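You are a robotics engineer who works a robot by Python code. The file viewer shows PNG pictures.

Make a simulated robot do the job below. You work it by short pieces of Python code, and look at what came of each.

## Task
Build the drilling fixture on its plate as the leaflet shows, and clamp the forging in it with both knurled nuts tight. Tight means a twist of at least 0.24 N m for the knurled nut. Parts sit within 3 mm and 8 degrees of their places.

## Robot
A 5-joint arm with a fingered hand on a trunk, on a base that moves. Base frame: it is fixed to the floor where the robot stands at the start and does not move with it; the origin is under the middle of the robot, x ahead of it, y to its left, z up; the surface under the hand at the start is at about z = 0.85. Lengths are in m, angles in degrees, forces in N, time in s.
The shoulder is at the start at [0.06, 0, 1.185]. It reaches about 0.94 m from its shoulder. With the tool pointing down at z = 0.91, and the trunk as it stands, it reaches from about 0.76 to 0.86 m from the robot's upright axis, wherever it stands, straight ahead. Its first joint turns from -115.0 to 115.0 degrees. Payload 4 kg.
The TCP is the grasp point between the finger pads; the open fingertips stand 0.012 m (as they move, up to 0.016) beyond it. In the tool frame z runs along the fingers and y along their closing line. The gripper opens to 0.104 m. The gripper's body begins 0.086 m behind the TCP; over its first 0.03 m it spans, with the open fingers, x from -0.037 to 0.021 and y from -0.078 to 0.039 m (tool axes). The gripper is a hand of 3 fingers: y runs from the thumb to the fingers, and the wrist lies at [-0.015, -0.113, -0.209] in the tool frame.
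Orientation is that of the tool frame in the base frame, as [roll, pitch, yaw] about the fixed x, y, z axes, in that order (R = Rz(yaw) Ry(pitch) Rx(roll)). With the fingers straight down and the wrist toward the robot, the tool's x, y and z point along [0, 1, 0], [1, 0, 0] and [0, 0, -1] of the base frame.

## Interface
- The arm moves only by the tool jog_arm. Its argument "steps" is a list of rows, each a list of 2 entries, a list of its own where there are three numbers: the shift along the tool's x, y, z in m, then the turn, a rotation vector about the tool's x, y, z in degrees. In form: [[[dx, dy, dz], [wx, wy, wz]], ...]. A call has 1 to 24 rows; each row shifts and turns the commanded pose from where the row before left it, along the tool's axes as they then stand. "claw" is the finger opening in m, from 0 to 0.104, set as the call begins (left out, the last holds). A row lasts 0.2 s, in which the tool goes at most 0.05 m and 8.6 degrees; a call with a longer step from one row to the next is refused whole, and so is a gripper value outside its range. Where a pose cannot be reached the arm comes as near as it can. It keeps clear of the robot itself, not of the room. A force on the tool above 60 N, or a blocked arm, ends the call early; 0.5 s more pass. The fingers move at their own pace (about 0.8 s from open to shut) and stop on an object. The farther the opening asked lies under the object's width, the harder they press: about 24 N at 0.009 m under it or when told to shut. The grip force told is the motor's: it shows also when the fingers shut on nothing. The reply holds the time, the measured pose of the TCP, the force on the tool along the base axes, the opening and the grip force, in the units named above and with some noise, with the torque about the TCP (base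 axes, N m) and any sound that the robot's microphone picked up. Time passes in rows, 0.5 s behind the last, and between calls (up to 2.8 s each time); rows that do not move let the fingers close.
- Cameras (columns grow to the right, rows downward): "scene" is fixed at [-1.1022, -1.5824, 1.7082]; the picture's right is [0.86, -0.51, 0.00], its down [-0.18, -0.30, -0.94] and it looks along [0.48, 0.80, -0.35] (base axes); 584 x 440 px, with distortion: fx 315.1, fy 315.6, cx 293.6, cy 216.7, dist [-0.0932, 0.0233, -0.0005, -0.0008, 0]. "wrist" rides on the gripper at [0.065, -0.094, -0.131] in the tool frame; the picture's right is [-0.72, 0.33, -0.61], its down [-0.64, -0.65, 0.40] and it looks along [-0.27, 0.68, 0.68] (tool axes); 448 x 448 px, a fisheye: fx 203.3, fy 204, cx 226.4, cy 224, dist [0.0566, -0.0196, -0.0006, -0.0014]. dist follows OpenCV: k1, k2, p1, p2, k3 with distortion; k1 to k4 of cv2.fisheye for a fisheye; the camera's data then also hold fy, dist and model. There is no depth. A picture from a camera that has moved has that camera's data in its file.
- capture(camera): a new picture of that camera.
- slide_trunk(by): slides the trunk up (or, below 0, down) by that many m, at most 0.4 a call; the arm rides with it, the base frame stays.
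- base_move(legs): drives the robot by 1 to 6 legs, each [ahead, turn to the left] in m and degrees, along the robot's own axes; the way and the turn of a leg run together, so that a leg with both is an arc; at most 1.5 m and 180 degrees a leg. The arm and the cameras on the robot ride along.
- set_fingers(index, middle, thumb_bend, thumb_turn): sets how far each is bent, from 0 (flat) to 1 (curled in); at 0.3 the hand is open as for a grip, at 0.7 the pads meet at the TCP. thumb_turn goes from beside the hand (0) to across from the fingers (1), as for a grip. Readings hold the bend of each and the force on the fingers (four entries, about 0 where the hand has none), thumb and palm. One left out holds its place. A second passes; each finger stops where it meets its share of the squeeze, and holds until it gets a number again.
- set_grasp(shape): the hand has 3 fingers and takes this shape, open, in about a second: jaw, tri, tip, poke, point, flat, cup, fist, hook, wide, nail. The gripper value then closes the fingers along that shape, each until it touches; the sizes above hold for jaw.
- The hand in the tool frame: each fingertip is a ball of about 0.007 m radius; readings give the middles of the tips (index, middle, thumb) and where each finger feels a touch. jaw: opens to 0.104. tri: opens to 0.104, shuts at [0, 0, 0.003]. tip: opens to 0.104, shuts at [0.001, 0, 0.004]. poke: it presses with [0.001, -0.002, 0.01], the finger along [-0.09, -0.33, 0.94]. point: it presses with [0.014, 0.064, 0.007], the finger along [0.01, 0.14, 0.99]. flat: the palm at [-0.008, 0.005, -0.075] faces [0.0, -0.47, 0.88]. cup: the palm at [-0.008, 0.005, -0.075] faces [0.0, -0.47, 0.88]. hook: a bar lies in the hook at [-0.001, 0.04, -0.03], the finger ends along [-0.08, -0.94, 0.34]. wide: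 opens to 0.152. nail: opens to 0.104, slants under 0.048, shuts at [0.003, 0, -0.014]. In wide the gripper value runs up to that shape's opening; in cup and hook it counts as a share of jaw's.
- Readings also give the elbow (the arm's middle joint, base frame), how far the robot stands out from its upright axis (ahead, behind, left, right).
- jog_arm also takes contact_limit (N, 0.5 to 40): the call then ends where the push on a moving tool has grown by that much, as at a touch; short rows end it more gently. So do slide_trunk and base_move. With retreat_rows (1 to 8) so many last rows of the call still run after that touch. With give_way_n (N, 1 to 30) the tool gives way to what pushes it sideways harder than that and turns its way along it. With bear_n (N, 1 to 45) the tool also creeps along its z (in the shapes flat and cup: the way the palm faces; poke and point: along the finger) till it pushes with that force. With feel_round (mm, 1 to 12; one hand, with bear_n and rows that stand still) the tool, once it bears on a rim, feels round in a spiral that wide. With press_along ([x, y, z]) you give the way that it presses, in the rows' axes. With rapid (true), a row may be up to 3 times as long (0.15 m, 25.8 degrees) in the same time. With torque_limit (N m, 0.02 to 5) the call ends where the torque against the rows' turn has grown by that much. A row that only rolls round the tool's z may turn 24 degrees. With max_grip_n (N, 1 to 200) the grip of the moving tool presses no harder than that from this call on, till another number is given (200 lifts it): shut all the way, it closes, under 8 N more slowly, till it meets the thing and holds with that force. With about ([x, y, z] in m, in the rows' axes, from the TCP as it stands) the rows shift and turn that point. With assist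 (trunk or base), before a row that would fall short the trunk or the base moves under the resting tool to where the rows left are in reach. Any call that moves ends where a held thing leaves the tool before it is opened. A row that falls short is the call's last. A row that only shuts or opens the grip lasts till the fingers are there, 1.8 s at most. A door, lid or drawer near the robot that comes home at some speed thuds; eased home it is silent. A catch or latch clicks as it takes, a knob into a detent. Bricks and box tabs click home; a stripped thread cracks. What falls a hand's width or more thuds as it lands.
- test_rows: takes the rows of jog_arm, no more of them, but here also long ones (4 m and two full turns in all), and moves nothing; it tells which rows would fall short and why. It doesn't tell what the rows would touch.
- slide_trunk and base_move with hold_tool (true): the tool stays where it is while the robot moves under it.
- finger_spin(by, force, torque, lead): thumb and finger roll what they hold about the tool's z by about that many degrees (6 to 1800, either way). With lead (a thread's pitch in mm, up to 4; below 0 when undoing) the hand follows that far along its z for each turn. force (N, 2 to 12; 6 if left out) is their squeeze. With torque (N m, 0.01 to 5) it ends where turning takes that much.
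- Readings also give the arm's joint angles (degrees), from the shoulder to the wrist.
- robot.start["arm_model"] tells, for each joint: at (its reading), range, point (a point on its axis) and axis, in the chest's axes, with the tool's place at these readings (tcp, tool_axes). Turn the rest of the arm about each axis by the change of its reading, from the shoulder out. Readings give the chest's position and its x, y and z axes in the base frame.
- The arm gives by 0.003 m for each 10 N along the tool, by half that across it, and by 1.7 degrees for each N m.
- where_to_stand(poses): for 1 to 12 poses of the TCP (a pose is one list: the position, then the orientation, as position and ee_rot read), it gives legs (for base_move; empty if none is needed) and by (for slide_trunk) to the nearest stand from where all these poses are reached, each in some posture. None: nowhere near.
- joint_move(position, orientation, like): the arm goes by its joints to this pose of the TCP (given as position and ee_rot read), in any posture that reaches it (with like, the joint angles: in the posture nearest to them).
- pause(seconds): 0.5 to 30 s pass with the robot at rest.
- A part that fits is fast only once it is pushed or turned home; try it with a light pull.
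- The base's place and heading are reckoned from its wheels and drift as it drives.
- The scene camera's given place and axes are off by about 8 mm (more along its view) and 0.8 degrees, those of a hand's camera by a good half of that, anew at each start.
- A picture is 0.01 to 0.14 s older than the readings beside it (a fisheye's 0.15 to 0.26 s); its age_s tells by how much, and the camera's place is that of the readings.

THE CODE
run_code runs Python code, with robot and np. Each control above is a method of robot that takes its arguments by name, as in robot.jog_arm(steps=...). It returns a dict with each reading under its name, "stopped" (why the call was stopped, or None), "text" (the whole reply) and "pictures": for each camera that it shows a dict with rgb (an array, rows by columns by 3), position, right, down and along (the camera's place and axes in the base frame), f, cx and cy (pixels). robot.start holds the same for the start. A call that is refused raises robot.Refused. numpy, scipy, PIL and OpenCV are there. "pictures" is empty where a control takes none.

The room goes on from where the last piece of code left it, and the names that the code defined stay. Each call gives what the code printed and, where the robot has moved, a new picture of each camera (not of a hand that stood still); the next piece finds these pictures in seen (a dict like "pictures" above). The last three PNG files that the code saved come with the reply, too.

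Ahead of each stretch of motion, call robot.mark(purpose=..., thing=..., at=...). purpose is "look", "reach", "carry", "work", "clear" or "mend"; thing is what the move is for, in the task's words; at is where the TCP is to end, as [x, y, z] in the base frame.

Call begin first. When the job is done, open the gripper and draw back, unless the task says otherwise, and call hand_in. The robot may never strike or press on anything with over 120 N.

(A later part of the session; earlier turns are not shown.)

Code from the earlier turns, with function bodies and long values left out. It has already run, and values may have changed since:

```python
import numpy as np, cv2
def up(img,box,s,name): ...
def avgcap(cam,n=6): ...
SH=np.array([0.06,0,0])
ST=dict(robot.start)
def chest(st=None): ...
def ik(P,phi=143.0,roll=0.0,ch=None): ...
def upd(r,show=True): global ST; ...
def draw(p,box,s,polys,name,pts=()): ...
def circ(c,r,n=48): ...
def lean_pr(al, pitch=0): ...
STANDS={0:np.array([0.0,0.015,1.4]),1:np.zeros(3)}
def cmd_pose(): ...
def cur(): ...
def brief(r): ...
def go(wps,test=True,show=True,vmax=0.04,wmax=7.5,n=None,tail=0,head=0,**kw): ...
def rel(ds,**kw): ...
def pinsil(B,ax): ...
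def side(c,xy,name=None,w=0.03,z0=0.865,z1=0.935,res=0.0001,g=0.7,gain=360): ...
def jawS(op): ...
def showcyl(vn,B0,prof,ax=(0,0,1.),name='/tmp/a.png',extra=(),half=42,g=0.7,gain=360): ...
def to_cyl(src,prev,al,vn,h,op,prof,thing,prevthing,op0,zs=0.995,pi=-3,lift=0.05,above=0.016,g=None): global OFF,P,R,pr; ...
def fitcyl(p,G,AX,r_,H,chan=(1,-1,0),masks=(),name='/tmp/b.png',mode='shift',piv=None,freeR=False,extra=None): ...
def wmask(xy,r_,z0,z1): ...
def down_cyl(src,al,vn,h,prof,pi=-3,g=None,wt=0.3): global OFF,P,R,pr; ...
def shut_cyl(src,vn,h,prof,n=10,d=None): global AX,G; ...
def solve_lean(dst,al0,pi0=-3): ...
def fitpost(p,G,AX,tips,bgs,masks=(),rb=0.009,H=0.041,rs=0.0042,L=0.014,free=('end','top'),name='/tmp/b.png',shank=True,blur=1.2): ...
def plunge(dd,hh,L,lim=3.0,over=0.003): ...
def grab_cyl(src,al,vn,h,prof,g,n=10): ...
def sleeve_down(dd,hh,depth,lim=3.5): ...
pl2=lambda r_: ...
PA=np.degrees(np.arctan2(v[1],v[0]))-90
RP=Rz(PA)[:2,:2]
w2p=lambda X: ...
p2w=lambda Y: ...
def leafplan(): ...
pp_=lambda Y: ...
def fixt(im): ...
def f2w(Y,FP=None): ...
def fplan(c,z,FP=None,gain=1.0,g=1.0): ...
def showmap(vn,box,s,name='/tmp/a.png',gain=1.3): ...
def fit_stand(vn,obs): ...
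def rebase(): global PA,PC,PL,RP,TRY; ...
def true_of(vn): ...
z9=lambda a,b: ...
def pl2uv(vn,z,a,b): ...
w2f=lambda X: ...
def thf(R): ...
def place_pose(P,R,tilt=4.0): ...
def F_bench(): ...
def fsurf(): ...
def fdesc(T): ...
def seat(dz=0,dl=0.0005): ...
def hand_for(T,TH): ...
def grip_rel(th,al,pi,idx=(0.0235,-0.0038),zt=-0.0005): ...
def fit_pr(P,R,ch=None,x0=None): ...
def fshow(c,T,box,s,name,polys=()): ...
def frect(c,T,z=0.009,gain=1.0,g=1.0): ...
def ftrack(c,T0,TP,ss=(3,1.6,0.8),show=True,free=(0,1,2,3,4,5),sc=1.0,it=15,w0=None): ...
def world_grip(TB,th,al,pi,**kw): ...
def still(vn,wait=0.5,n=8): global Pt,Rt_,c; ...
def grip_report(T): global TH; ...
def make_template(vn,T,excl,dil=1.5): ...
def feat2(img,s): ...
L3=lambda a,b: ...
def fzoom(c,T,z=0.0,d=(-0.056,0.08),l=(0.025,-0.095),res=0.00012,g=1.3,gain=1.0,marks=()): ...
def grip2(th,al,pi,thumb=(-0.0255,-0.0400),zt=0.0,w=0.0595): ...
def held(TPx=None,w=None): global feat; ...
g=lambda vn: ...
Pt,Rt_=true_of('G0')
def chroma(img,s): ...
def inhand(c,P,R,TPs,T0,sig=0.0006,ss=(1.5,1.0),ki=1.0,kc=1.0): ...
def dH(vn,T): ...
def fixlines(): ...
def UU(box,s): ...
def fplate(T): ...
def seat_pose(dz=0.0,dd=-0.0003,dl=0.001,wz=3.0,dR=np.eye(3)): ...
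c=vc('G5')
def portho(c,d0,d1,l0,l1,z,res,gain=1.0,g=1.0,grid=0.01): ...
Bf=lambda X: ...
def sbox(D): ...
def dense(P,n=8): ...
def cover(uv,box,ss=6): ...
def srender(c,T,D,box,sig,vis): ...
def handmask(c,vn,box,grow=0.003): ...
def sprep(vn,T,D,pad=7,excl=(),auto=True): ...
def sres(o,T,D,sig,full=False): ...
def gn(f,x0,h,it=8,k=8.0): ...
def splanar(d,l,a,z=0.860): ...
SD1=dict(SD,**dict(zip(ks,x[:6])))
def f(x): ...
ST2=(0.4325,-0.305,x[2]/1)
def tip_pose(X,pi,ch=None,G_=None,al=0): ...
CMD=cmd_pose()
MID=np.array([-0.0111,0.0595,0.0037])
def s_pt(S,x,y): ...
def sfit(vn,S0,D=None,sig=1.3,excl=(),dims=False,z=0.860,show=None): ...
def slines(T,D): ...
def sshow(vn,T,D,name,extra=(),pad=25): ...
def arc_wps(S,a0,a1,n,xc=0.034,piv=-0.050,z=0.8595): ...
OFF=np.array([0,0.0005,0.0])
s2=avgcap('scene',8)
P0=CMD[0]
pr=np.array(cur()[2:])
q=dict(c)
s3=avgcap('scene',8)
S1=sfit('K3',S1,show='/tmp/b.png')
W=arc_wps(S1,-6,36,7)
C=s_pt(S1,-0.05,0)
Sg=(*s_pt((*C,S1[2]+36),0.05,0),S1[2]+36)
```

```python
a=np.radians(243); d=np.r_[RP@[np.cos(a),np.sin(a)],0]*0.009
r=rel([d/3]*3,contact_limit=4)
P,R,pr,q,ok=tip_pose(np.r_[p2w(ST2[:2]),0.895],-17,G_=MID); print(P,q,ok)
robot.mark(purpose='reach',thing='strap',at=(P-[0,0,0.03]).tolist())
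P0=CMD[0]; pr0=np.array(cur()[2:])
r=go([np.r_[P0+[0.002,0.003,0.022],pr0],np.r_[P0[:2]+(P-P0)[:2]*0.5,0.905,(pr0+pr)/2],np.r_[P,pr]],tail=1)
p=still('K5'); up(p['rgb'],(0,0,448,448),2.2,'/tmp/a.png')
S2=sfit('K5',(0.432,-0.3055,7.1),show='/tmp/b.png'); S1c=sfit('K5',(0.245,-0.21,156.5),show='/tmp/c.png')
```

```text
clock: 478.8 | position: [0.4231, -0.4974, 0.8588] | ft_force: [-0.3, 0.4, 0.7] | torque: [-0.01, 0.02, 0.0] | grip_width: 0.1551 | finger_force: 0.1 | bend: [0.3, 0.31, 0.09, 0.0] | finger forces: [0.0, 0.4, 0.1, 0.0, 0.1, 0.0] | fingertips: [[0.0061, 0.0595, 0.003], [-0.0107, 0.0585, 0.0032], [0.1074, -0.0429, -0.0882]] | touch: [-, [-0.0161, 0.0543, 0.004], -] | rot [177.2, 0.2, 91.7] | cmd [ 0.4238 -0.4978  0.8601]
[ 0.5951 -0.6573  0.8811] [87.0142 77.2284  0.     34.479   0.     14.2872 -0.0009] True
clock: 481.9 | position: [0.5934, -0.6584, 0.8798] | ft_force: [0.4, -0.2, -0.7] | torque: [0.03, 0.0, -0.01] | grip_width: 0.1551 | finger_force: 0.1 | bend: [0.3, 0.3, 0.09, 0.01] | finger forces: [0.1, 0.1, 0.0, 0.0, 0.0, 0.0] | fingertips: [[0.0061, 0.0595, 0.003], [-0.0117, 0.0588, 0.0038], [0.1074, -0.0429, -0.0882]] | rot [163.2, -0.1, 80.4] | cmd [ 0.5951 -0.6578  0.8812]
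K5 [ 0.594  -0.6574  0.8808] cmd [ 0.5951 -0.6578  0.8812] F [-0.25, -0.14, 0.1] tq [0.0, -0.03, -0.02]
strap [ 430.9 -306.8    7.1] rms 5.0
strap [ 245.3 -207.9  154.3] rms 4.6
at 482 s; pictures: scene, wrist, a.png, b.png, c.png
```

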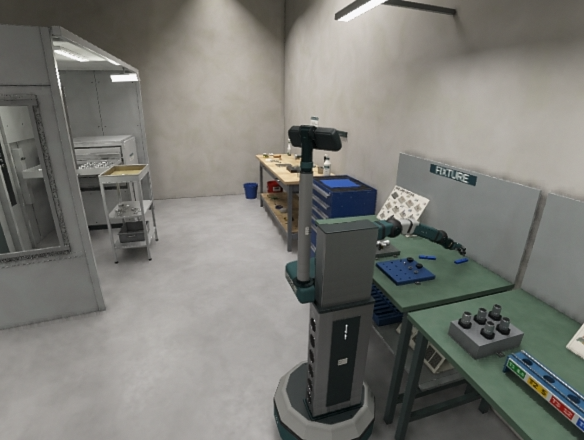

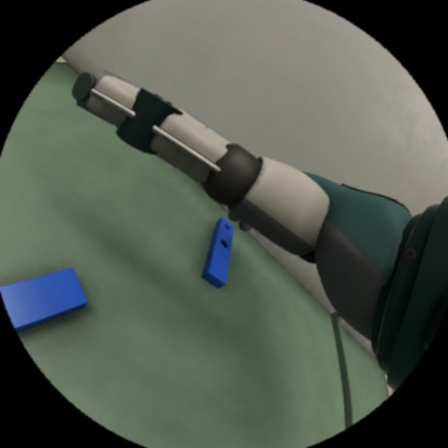

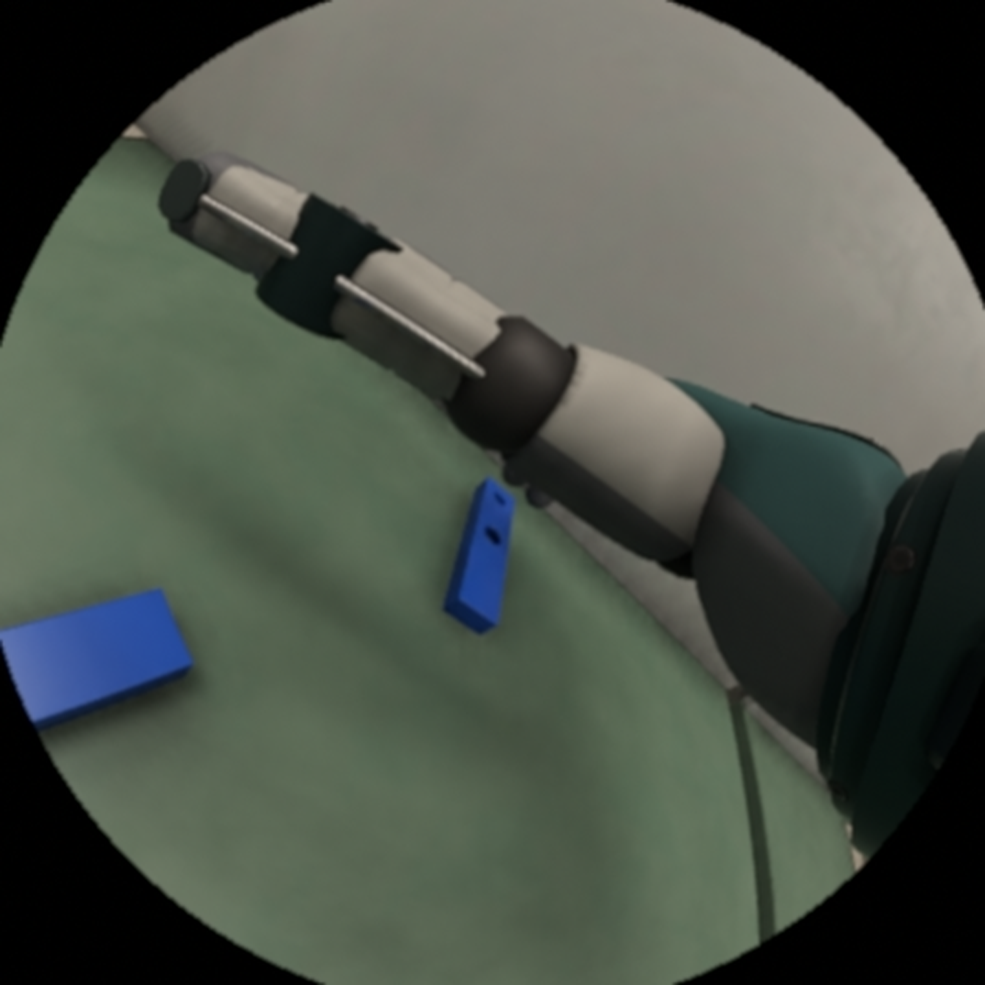

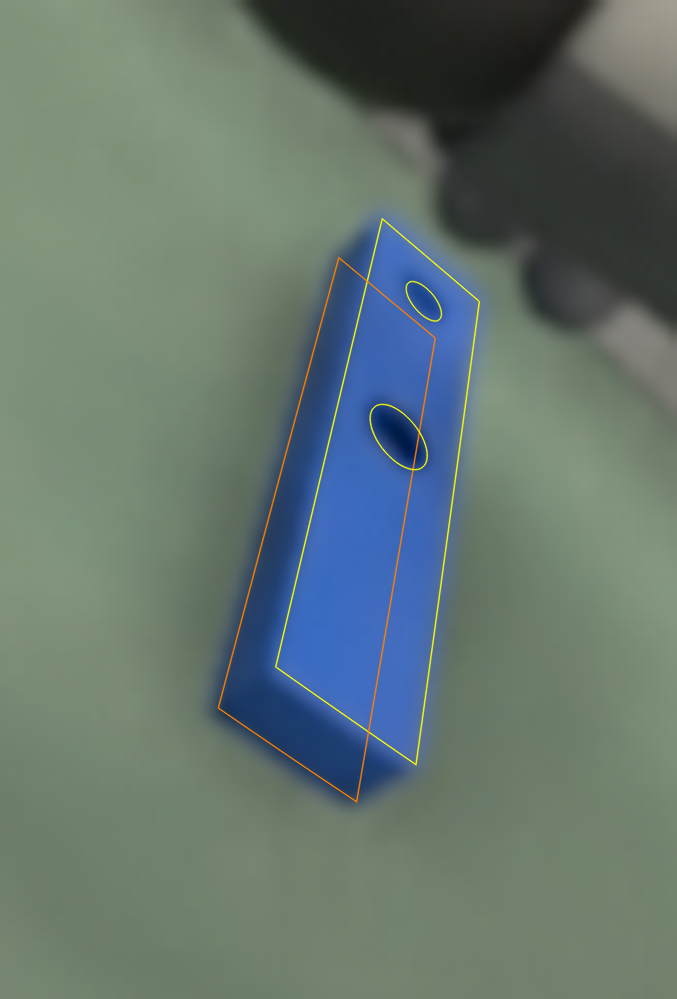

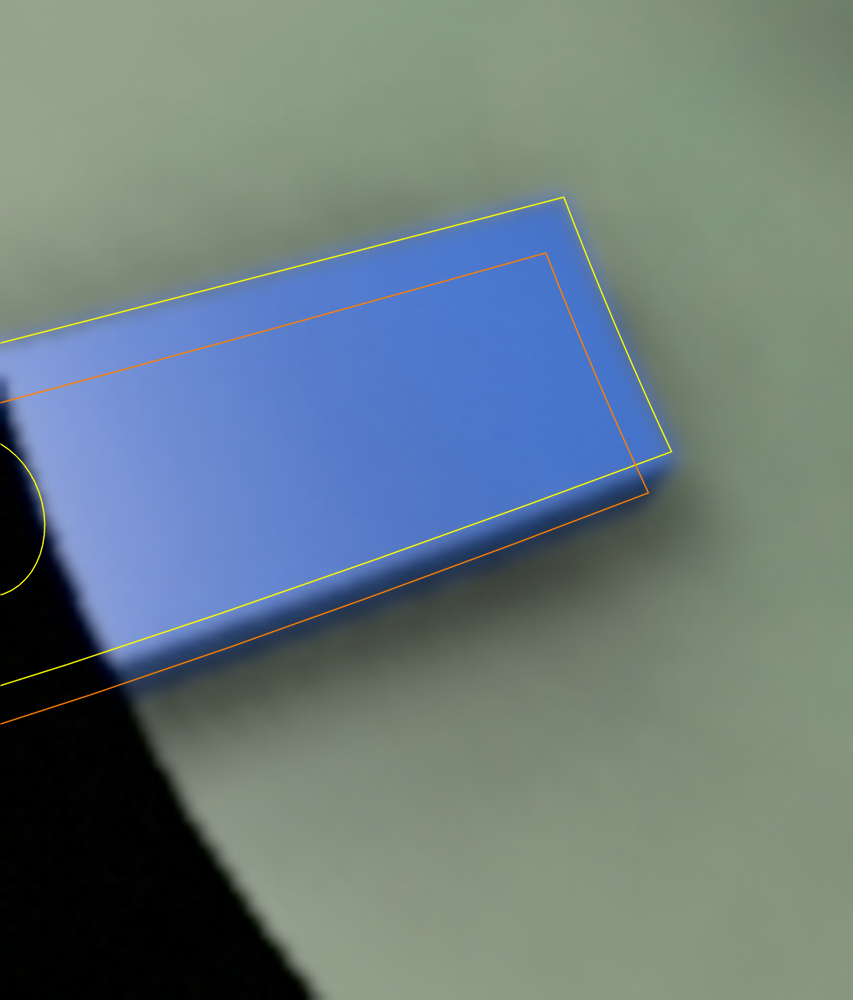

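```python
mid=np.array(ST['fingertips'][1]); X=Pt+Rt_@mid; d=np.r_[p2w(S2[:2]),0]-X; d[2]=0; print(X,d)
r=rel([d*.5+[0,0,-0.008],d*.5+[0,0,-0.01],[0,0,-0.005]])
r=rel([[0,0,-0.002]]*6,contact_limit=2.5)
p=still('K6'); X=Pt+Rt_@np.array(ST['fingertips'][1]); print(w2p(X),X[2],ST['finger forces'],ST['touch'],ST['fingertips']); S2b=sfit('K6',S2,show='/tmp/b.png')
```

```text
[ 0.6486 -0.6786  0.894 ] [-0.0002 -0.0007  0.    ]
clock: 483.6 | position: [0.5946, -0.6581, 0.8581] | ft_force: [-0.3, 0.1, -0.7] | torque: [0.01, 0.05, -0.03] | grip_width: 0.1552 | finger_force: 0.1 | bend: [0.3, 0.3, 0.09, 0.01] | finger forces: [0.0, 0.0, 0.1, 0.0, 0.0, 0.0] | fingertips: [[0.0061, 0.0595, 0.003], [-0.0117, 0.0588, 0.0038], [0.1074, -0.0429, -0.0882]] | rot [163.2, -0.1, 80.4] | cmd [ 0.5949 -0.6585  0.8582]
clock: 485.0 | position: [0.5937, -0.659, 0.8555] | ft_force: [0.8, 0.8, 1.9] | torque: [-0.04, -0.17, 0.04] | grip_width: 0.1552 | finger_force: 1.2 | bend: [0.3, 0.31, 0.09, 0.01] | finger forces: [0.1, 2.3, 0.0, 0.0, 0.1, 0.1] | fingertips: [[0.0061, 0.0595, 0.003], [-0.0121, 0.0575, 0.0039], [0.1074, -0.0429, -0.0882]] | touch: [-, [-0.0107, 0.0613, 0.0118], -] | stopped in row 5: the force on the tool changed by as much as was asked; the commanded pose now lies on the row's line, as far along as the tool got | rot [162.9, 0.1, 80.4] | cmd [ 0.5947 -0.6584  0.854 ]
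K6 [ 0.5934 -0.6579  0.8549] cmd [ 0.5947 -0.6584  0.854 ] F [0.35, -0.69, 2.47] tq [-0.06, -0.17, -0.01]
[ 0.4305 -0.3046] 0.8681805128843033 [0.0, 2.2, 0.0, 0.1, 0.1, 0.0] [None, [-0.0093, 0.0617, 0.0127], None] [[0.0061, 0.0595, 0.003], [-0.0097, 0.059, 0.0042], [0.1074, -0.0429, -0.0882]]
strap [ 429.2 -306.2    6.1] rms 7.1
at 485 s; pictures: scene, wrist, b.png
```

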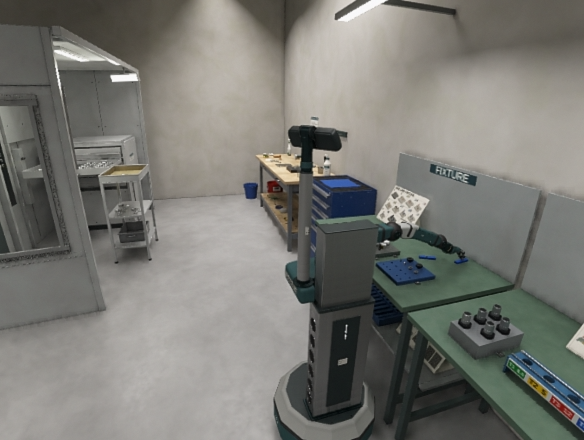

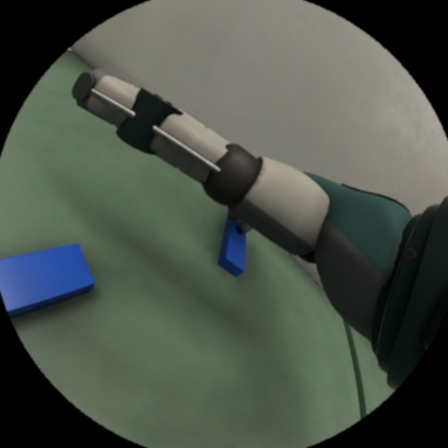

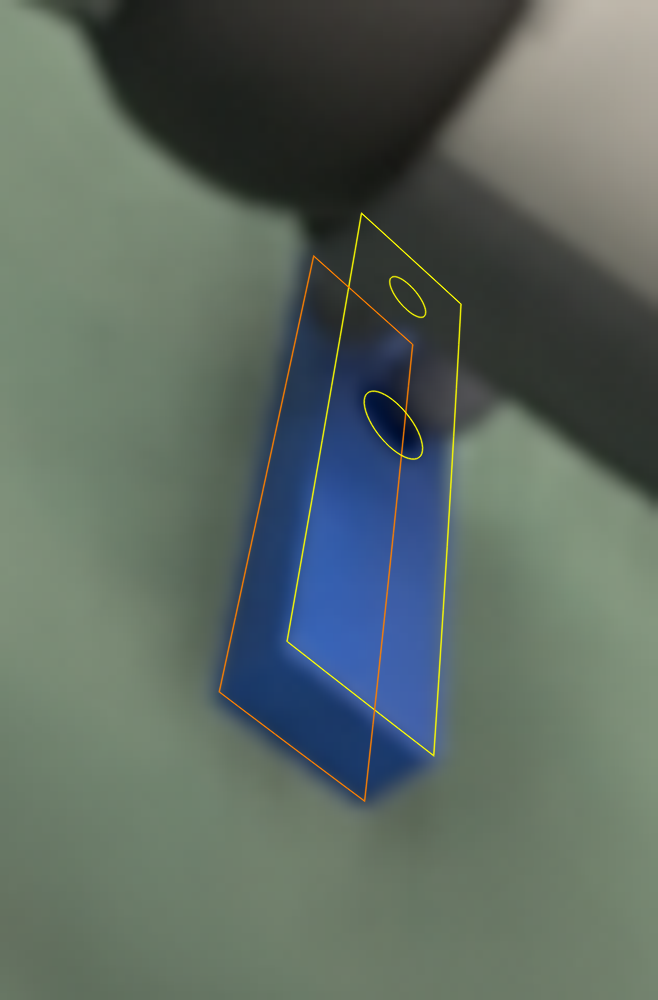

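```python
X0=CMD[0]+CMD[1]@MID; a=np.radians(187); dv=np.r_[RP@[np.cos(a),np.sin(a)],0]; W=[]
for s_,dz,pi in((0.006,-0.002,-17),(0.05,-0.002,-14),(0.135,-0.002,-7)):
    P,R,pr,q,ok=tip_pose(X0+dv*s_+[0,0,dz],pi,G_=MID); W.append(np.r_[P+OFF,pr])
robot.mark(purpose='work',thing='strap',at=W[-1][:3].tolist())
r=go(W,vmax=0.012,bear_n=3,press_along=(CMD[1].T@[0,0,-1.]).round(3).tolist())
p=still('K7',wait=0.5); X=Pt+Rt_@np.array(ST['fingertips'][1]); print(w2p(X),X[2],ST['finger forces'],ST['touch']); S2c=sfit('K7',(*(np.array(S2[:2])+[-0.133,-0.0163]),7),show='/tmp/b.png')
```

```text
clock: 488.4 | position: [0.4572, -0.6406, 0.8567] | ft_force: [-0.8, 0.9, -1.0] | torque: [-0.03, -0.02, 0.01] | grip_width: 0.1551 | finger_force: 0.1 | bend: [0.3, 0.3, 0.09, 0.01] | finger forces: [0.1, 0.0, 0.0, 0.0, 0.1, 0.0] | fingertips: [[0.0061, 0.0595, 0.003], [-0.011, 0.0594, 0.004], [0.1074, -0.0429, -0.0882]] | rot [172.9, 0.0, 79.8] | cmd [ 0.458  -0.6412  0.8574]
K7 [ 0.458  -0.64    0.8577] cmd [ 0.458  -0.6412  0.8574] F [0.25, -0.01, -0.03] tq [-0.01, 0.01, 0.02]
[ 0.2967 -0.3221] 0.860946553566631 [0.0, 0.0, 0.0, 0.0, 0.0, 0.1] [None, [-0.0093, 0.0617, 0.0127], None]
strap [ 350.7 -333.4   10.7] rms 1.6
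at 489 s; pictures: scene, wrist, b.png
```

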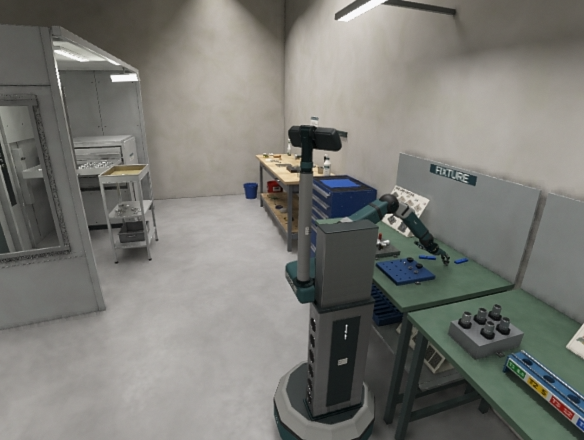

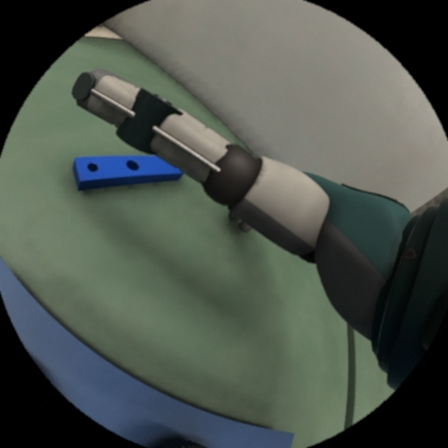

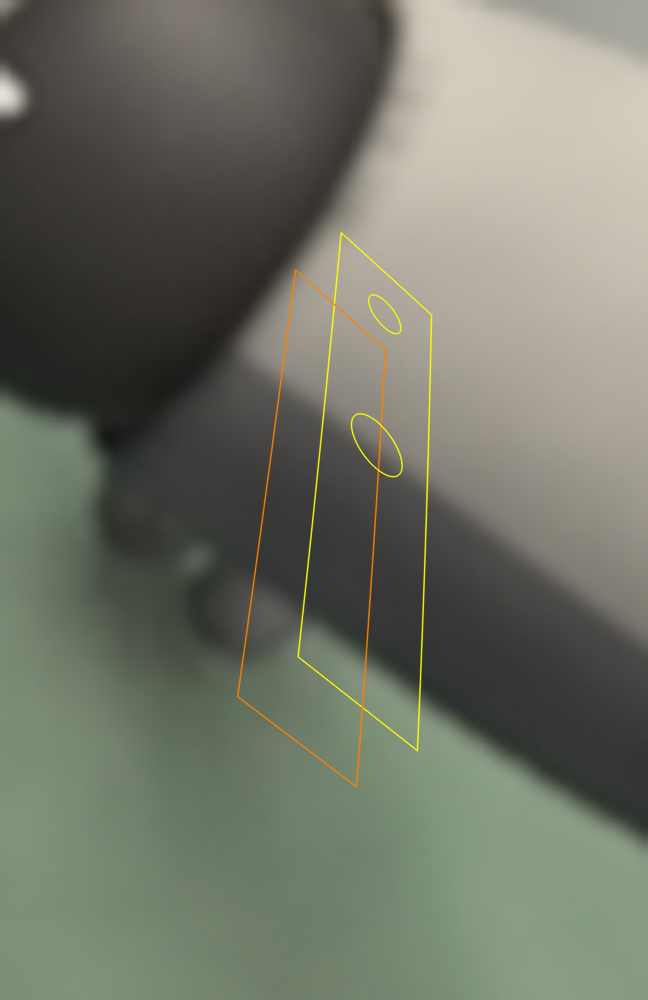

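```python
s4=avgcap('scene',8); up(np.vstack([s3['rgb'][235:285,395:485],s4['rgb'][235:285,395:485]]),(0,0,90,100),10,'/tmp/a.png'); print(r['text'])
S1c=sfit('K7',S1c,show='/tmp/b.png')
```

```text
clock: 488.4
position: [0.4572, -0.6406, 0.8567]
ee_rot: [172.9, 0.0, 79.8]
ft_force: [-0.8, 0.9, -1.0]
torque: [-0.03, -0.02, 0.01]
grip_width: 0.1551
finger_force: 0.1
shape: fingers
bend: [0.3, 0.3, 0.09, 0.01]
finger forces: [0.1, 0.0, 0.0, 0.0, 0.1, 0.0]
fingertips: [[0.0061, 0.0595, 0.003], [-0.011, 0.0594, 0.004], [0.1074, -0.0429, -0.0882]]
joint angles: [87.5, 54.4, 0.0, 80.2, 0.0, 1.3, 0.0]
elbow: [0.0427, -0.5812, 1.2733]
joints allow a turn about the tool's z of: [0.0, 0.0]
trunk travel left (down, up): [-0.619, 0.371]
robot x, y, heading: [-0.2657, -0.5857, 77.5]
stands out: [0.286, 0.286, 0.326, 0.787]
chest position: [-0.2607, -0.5882, 1.1061]
chest axes: [[0.2184, 0.9759, 0.0], [-0.9759, 0.2184, 0.0002], [0.0002, 0.0, 1.0]]
strap [ 245.8 -207.1  154.3] rms 8.4
at 489 s; pictures: a.png, b.png
```

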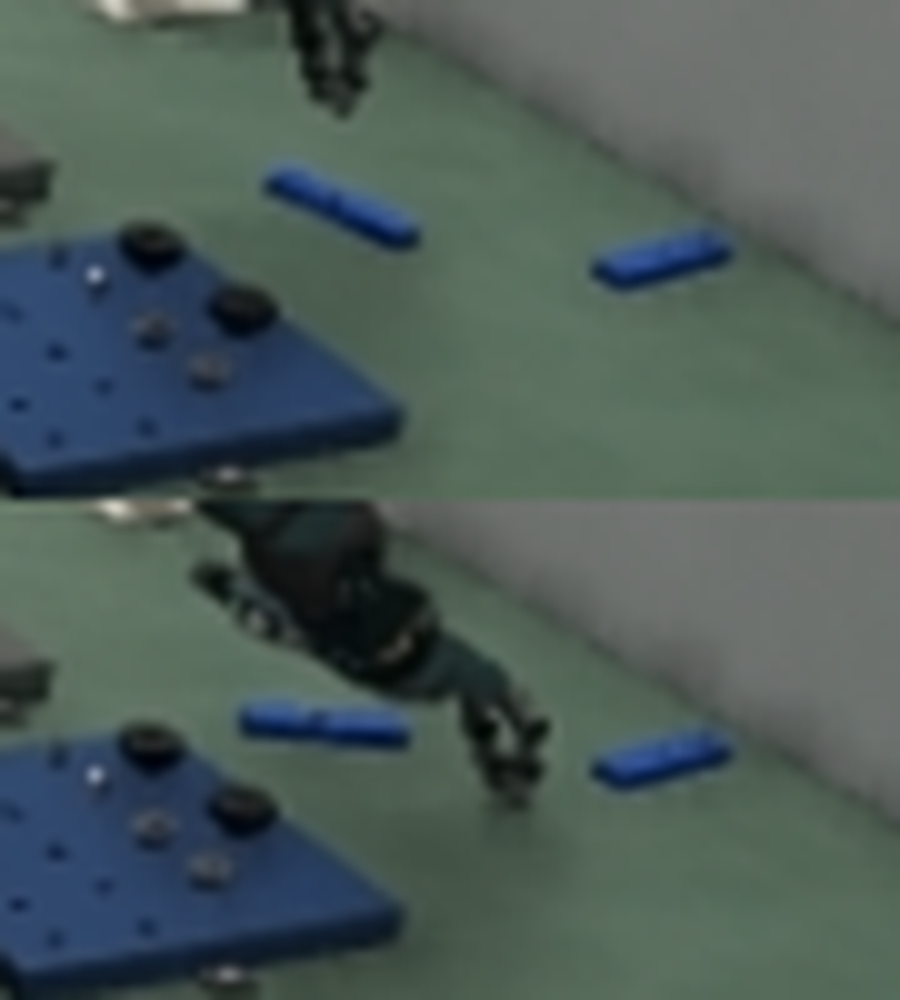

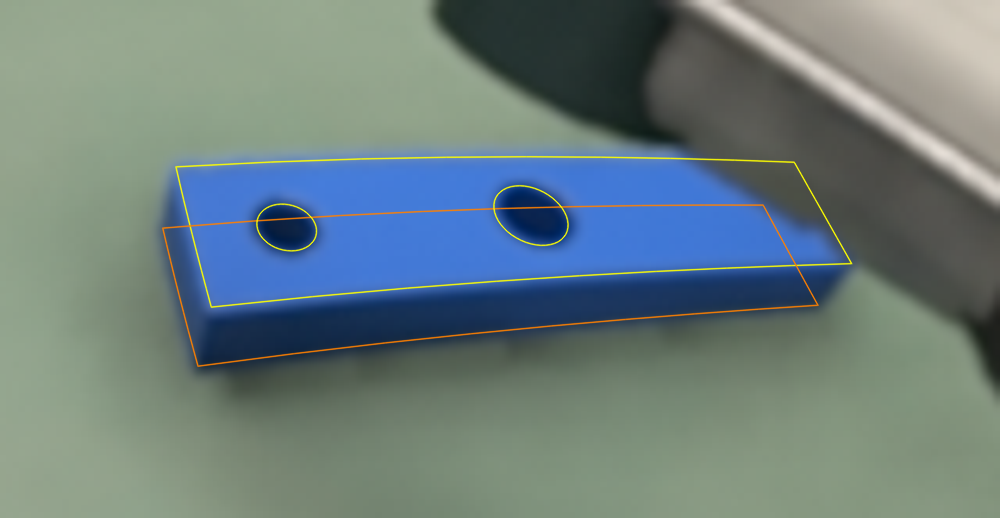

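```python
s0=dict(robot.start['pictures']['scene']); 
for k in('fy','dist','model'): s0.setdefault(k,s4[k])
for k in('position','right','down','along'): s0[k]=np.array(s0[k])
q=dict(s0); q['rgb']=np.clip((s0['rgb']/255)**0.7*290,0,255).astype(np.uint8); off=np.array([-2.5,7.8]); q['cx']=q['cx']+off[0]; q['cy']=q['cy']+off[1]
sq=lambda z,x0,x1,y:np.array([[x1,y,z],[x1,-y,z],[x0,-y,z],[x0,y,z],[x1,y,z]])
draw(q,(220,90,400,370),4,[(sq(z,-0.125,0.005,0.13),(255,0,0)) for z in(0.22,0.85,1.185)]+[(circ(np.array([0.06,0,1.185]),0.05),(255,255,0)),(circ(np.array([0,0,0.0]),0.286),(255,255,0))],'/tmp/a.png')
up(np.clip((s4['rgbf']/255)**0.7*290,0,255).astype(np.uint8),(260,150,440,350),5,'/tmp/b.png'); print(robot.start['text'][:900])
```

```text
clock: 0.0
position: [0.3888, -0.2007, 1.2017]
ee_rot: [-179.9, -0.3, 55.8]
ft_force: [0.2, 0.7, -0.2]
torque: [-0.01, -0.02, 0.0]
grip_width: 0.1036
finger_force: 0.0
shape: jaw
bend: [0.3, 0.3, 0.3, 0.97]
finger forces: [0.0, 0.1, 0.1, 0.1, 0.0, 0.0]
fingertips: [[0.0059, 0.0578, 0.0037], [-0.0106, 0.0596, 0.004], [0.0, -0.0589, 0.0016]]
joint angles: [33.7, -17.8, 0.0, 131.3, 0.0, 29.5, 0.5]
elbow: [0.0056, 0.039, 1.5207]
trunk travel left (down, up): [-0.698, 0.292]
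robot x, y, heading: [0.0022, -0.0002, -0.0]
stands out: [0.452, 0.286, 0.326, 0.326]
chest position: [0.0009, 0.0003, 1.1852]
chest axes: [[1.0, 0.0, 0.0], [0.0, 1.0, -0.0001], [0.0, 0.0001, 1.0]]
at 489 s; pictures: a.png, b.png
```

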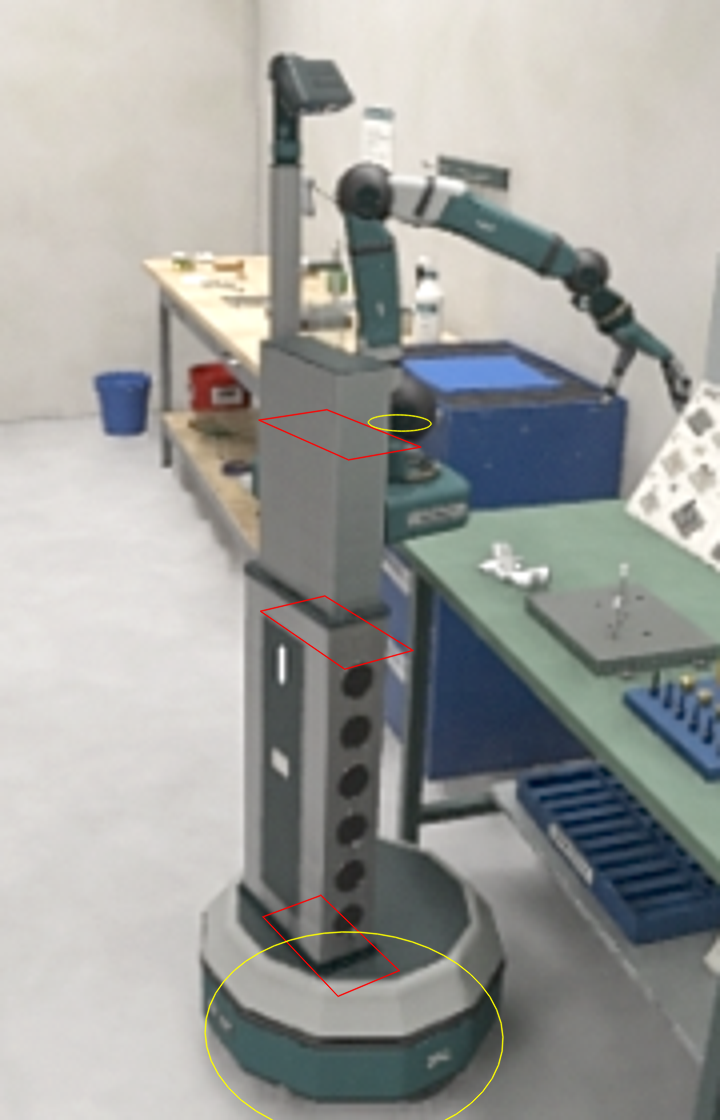

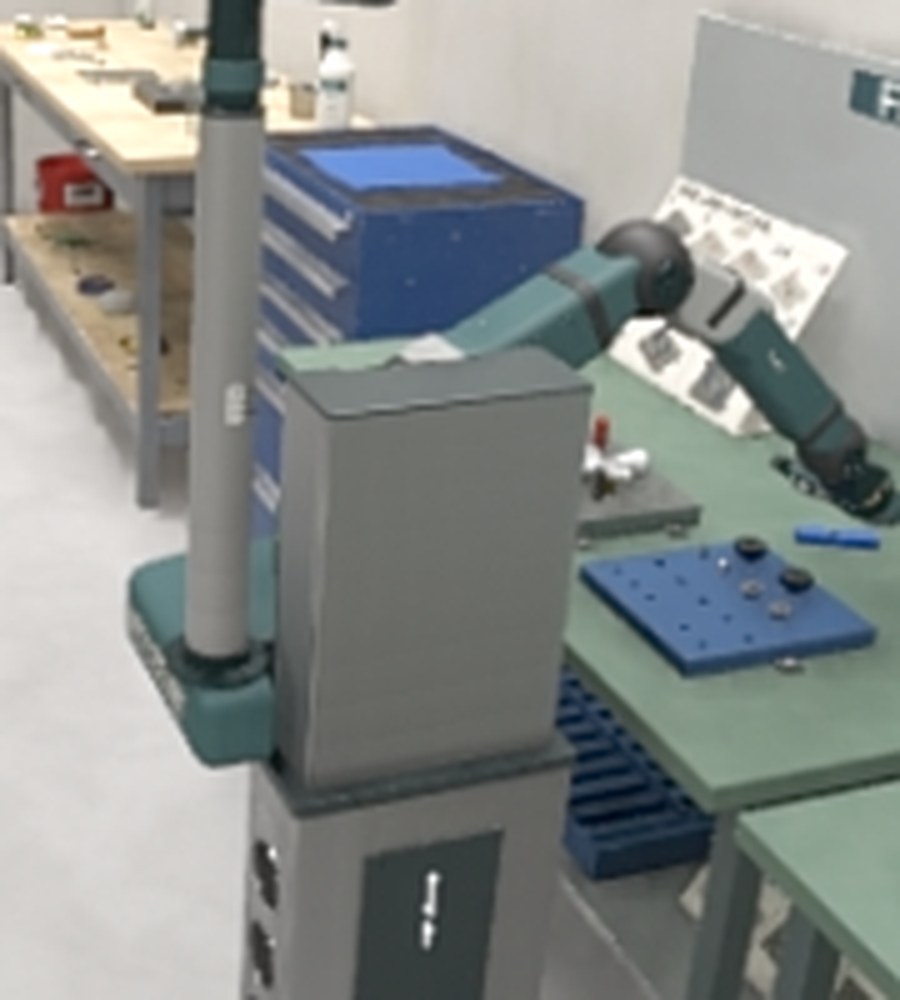

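```python
robot.mark(purpose='reach',thing='strap',at=np.r_[p2w([0.428,-0.306]),0.862].tolist())
c0,C0=chest(); S_=w2p(c0+C0@SH); pr0=np.array(cur()[2:]); P0=CMD[0]
tg=np.r_[p2w(S_+0.72*np.array([np.cos(np.radians(22)),np.sin(np.radians(22))])),0.945]; print(w2p(tg))
r=go([np.r_[P0+[0,0.01,0.04],pr0],np.r_[tg,lean_pr(-5,0)]])
r=upd(robot.set_grasp(shape='wide'),False); brief(r)
r=upd(robot.base_move(legs=[[0,-49.7],[0.105,0]]),False); CMD=cmd_pose(); brief(r); STAND=6; STANDS[6]=np.zeros(3)
print(ST['robot x, y, heading'],w2p(ST['robot x, y, heading'][:2]),w2p(CMD[0]))
p=still('L0'); showmap('L0',(0,0,448,448),2.4)
```

```text
[ 0.193  -0.1112]
clock: 491.5 | position: [0.4662, -0.4337, 0.9451] | ft_force: [-0.5, 0.5, 0.2] | torque: [0.02, 0.02, 0.02] | grip_width: 0.1552 | finger_force: 0.0 | bend: [0.3, 0.3, 0.08, 0.01] | finger forces: [0.1, 0.0, 0.1, 0.0, 0.0, 0.1] | fingertips: [[0.0061, 0.0595, 0.003], [-0.011, 0.0594, 0.004], [0.1074, -0.0429, -0.0882]] | rot [180.0, 5.1, 103.6] | cmd [ 0.4656 -0.4319  0.945 ]
clock: 492.4 | position: [0.4661, -0.4334, 0.9449] | ft_force: [0.3, -0.2, -0.7] | torque: [0.0, 0.01, 0.0] | grip_width: 0.15 | finger_force: 0.1 | bend: [0.15, 0.16, 0.0, 0.96] | finger forces: [0.0, 0.0, 0.1, 0.1, 0.0, 0.0] | fingertips: [[0.0061, 0.0805, -0.0121], [-0.0113, 0.082, -0.0116], [0.0098, -0.0839, -0.0128]] | rot [180.0, 5.1, 103.6] | cmd [ 0.4656 -0.4319  0.945 ]
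clock: 496.1 | position: [0.4156, -1.001, 0.9435] | ft_force: [-0.4, -0.3, 0.1] | torque: [0.02, 0.02, 0.01] | grip_width: 0.1516 | finger_force: 0.0 | bend: [0.14, 0.16, 0.0, 1.0] | finger forces: [0.0, 0.0, 0.0, 0.0, 0.0, 0.0] | fingertips: [[0.0061, 0.0815, -0.0156], [-0.0107, 0.0829, -0.0128], [0.0002, -0.0828, -0.015]] | rot [179.9, 5.1, 53.3] | cmd [ 0.4157 -1.0025  0.9446]
[-0.1722, -0.5377, 26.9] [-0.3994 -0.3702] [ 0.2843 -0.6771]
L0 [ 0.4162 -1.0002  0.9435] cmd [ 0.4157 -1.0025  0.9446] F [-0.15, -0.08, 0.2] tq [-0.01, -0.03, 0.02]
at 497 s; pictures: scene, wrist, a.png
```

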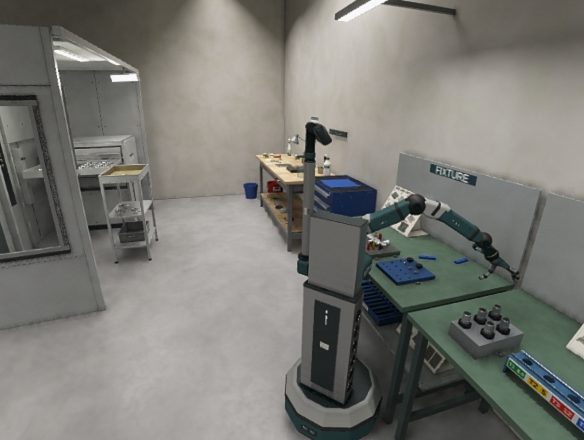

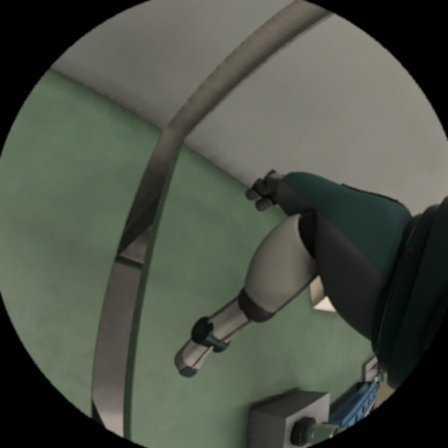

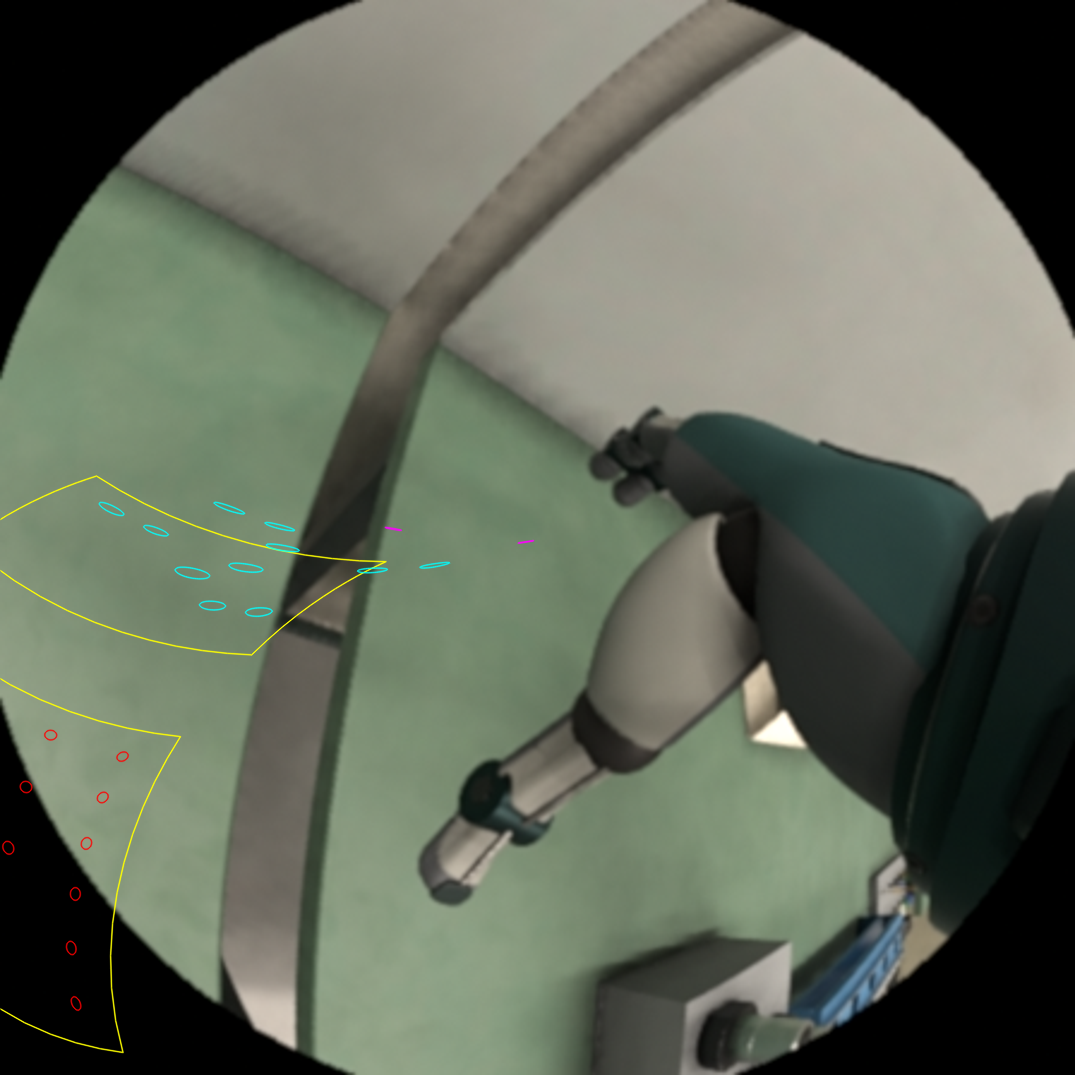

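```python
pr=lean_pr(-5,0); tg=np.r_[p2w([0.412,-0.306]),0.905]; print(ik(tg,*pr)[::2], ik(np.r_[p2w([0.43,-0.306]),0.861],*pr)[::2])
P0=CMD[0]; r=go([np.r_[p2w([0.375,-0.47]),0.935,pr],np.r_[tg,pr]],claw=0.114,tail=1)
p=still('L1'); print(ST['fingertips']); S2=sfit('L1',(0.431,-0.306,7.1),show='/tmp/b.png',dims=True); S1d=sfit('L1',S1c,show='/tmp/c.png')
```

```text
(array([39.8977, 61.5047,  0.    , 54.3012,  0.    , 26.9003, -8.2716]), True) (array([39.9302, 70.2739,  0.    , 44.5583,  0.    , 27.8739, -8.2716]), True)
clock: 500.2 | position: [0.6313, -0.6742, 0.9037] | ft_force: [-0.4, 0.1, -0.1] | torque: [0.01, 0.01, 0.01] | grip_width: 0.1164 | finger_force: 0.1 | bend: [0.29, 0.27, 0.14, 0.97] | finger forces: [0.1, 0.0, 0.0, 0.0, 0.0, 0.1] | fingertips: [[0.0062, 0.0631, 0.0007], [-0.0107, 0.0644, 0.0008], [-0.0005, -0.0649, -0.0013]] | rot [-179.9, 5.0, 83.8] | cmd [ 0.6303 -0.6744  0.905 ]
L1 [ 0.6307 -0.6747  0.9035] cmd [ 0.6303 -0.6744  0.905 ] F [0.23, 0.61, 0.32] tq [-0.01, -0.01, 0.0]
[[0.0062, 0.0631, 0.0007], [-0.0107, 0.0644, 0.0008], [-0.0005, -0.0649, -0.0013]]
[ 0.4283 -0.318   6.3609  1.4831] {'lh': np.float64(46.3), 'lt': np.float64(52.2), 'w': np.float64(21.9), 't': np.float64(10.9), 'r1': np.float64(5.3), 'r2': np.float64(4.2)}
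strap [ 428.5 -318.2    6.4] rms 2.6
strap [ 248.5 -214.6  150.4] rms 15.4
at 501 s; pictures: scene, wrist, b.png, c.png
```

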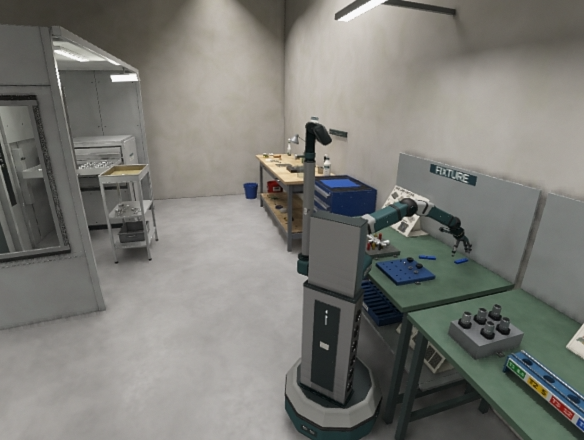

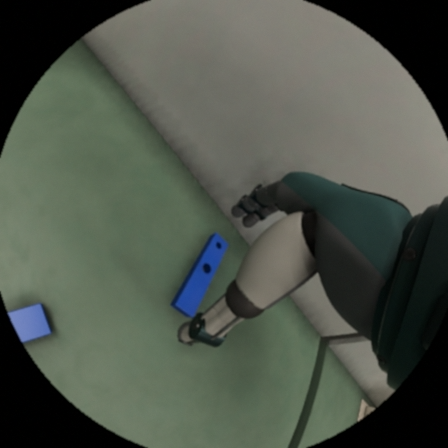

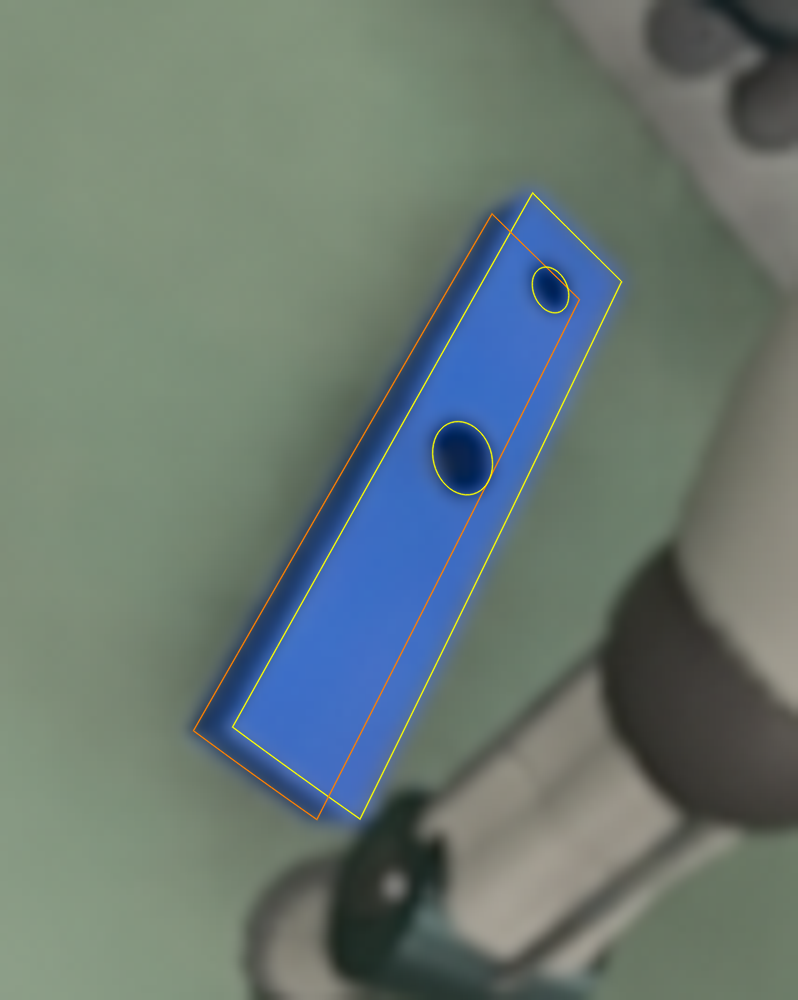

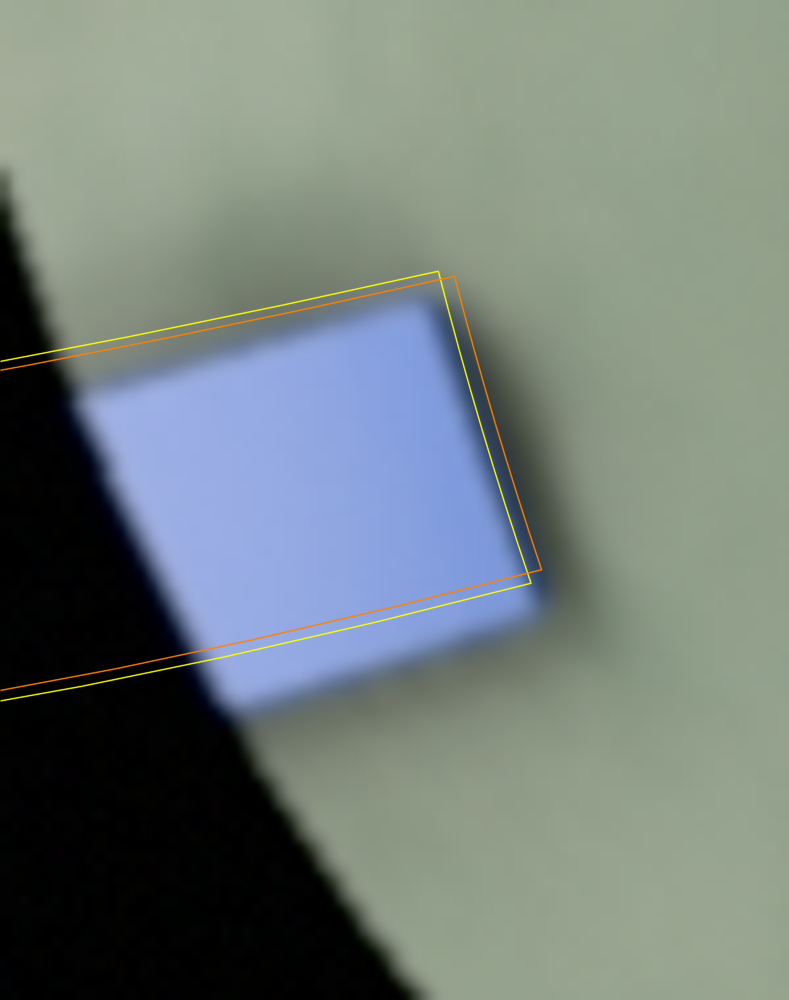

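```python
def strap_grip(S,al,pi,flip=False,zc=0.858):
    """TCP pose for an end-to-end grip; fingers on the heel (or, flipped, on the toe)"""
    Xf=s_pt(S,-SD1['lt']-0.007 if flip else SD1['lh']+0.007,0); pr=lean_pr(al,pi); G_=np.array([-0.0024,0.0558,0.0037]); X=np.r_[p2w(Xf),zc]; P=X.copy()
    for i in range(4): q,R,ok=ik(P,*pr); P=X-R@G_
    cl=np.degrees(np.arctan2(R[1,1],R[0,1]))-PA; return P,R,pr,(cl-S[2]+(180 if flip else 0)+180)%360-180
def in_strap(X,S): 
    T=splanar(*S); return (X-T[0])@T[1]
P,R,pr,e=strap_grip(S2,-5,-0.5,zc=0.8585); print(P,e); OFF=np.array([0.0002,-0.0003,-0.0012])
r=go([np.r_[P+[0,0,0.025],pr],np.r_[P+[0,0,0.010],pr]],claw=0.107,vmax=0.02,tail=1)
p=still('L2'); S2=sfit('L2',S2,show='/tmp/b.png'); print(ST['fingertips'],(in_strap(Pt+np.array(ST['fingertips'])@Rt_.T,S2)*1e3).round(1))
```

```text
[ 0.6405 -0.6873  0.8615] 0.7099939027271489
clock: 502.4 | position: [0.6404, -0.6867, 0.8719] | ft_force: [-0.1, 0.6, -0.2] | torque: [-0.01, 0.0, 0.02] | grip_width: 0.1063 | finger_force: 0.1 | bend: [0.29, 0.29, 0.34, 0.97] | finger forces: [0.0, 0.1, 0.1, 0.0, 0.0, 0.0] | fingertips: [[0.0057, 0.0601, 0.0019], [-0.0113, 0.0612, 0.0026], [0.0, -0.0617, 0.0011]] | rot [179.7, 5.2, 83.2] | cmd [ 0.6403 -0.687   0.8727]
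L2 [ 0.641  -0.6858  0.8728] cmd [ 0.6403 -0.687   0.8727] F [0.4, 0.07, -0.13] tq [0.0, 0.0, 0.02]
strap [ 429.5 -317.4    6.3] rms 9.5
[[0.0057, 0.0601, 0.0019], [-0.0113, 0.0612, 0.0026], [0.0, -0.0617, 0.0011]] [[ 56.1   9.6  10.6]
 [ 57.5  -7.4  11.4]
 [-65.6   1.6  11.4]]
at 503 s; pictures: scene, wrist, b.png
```

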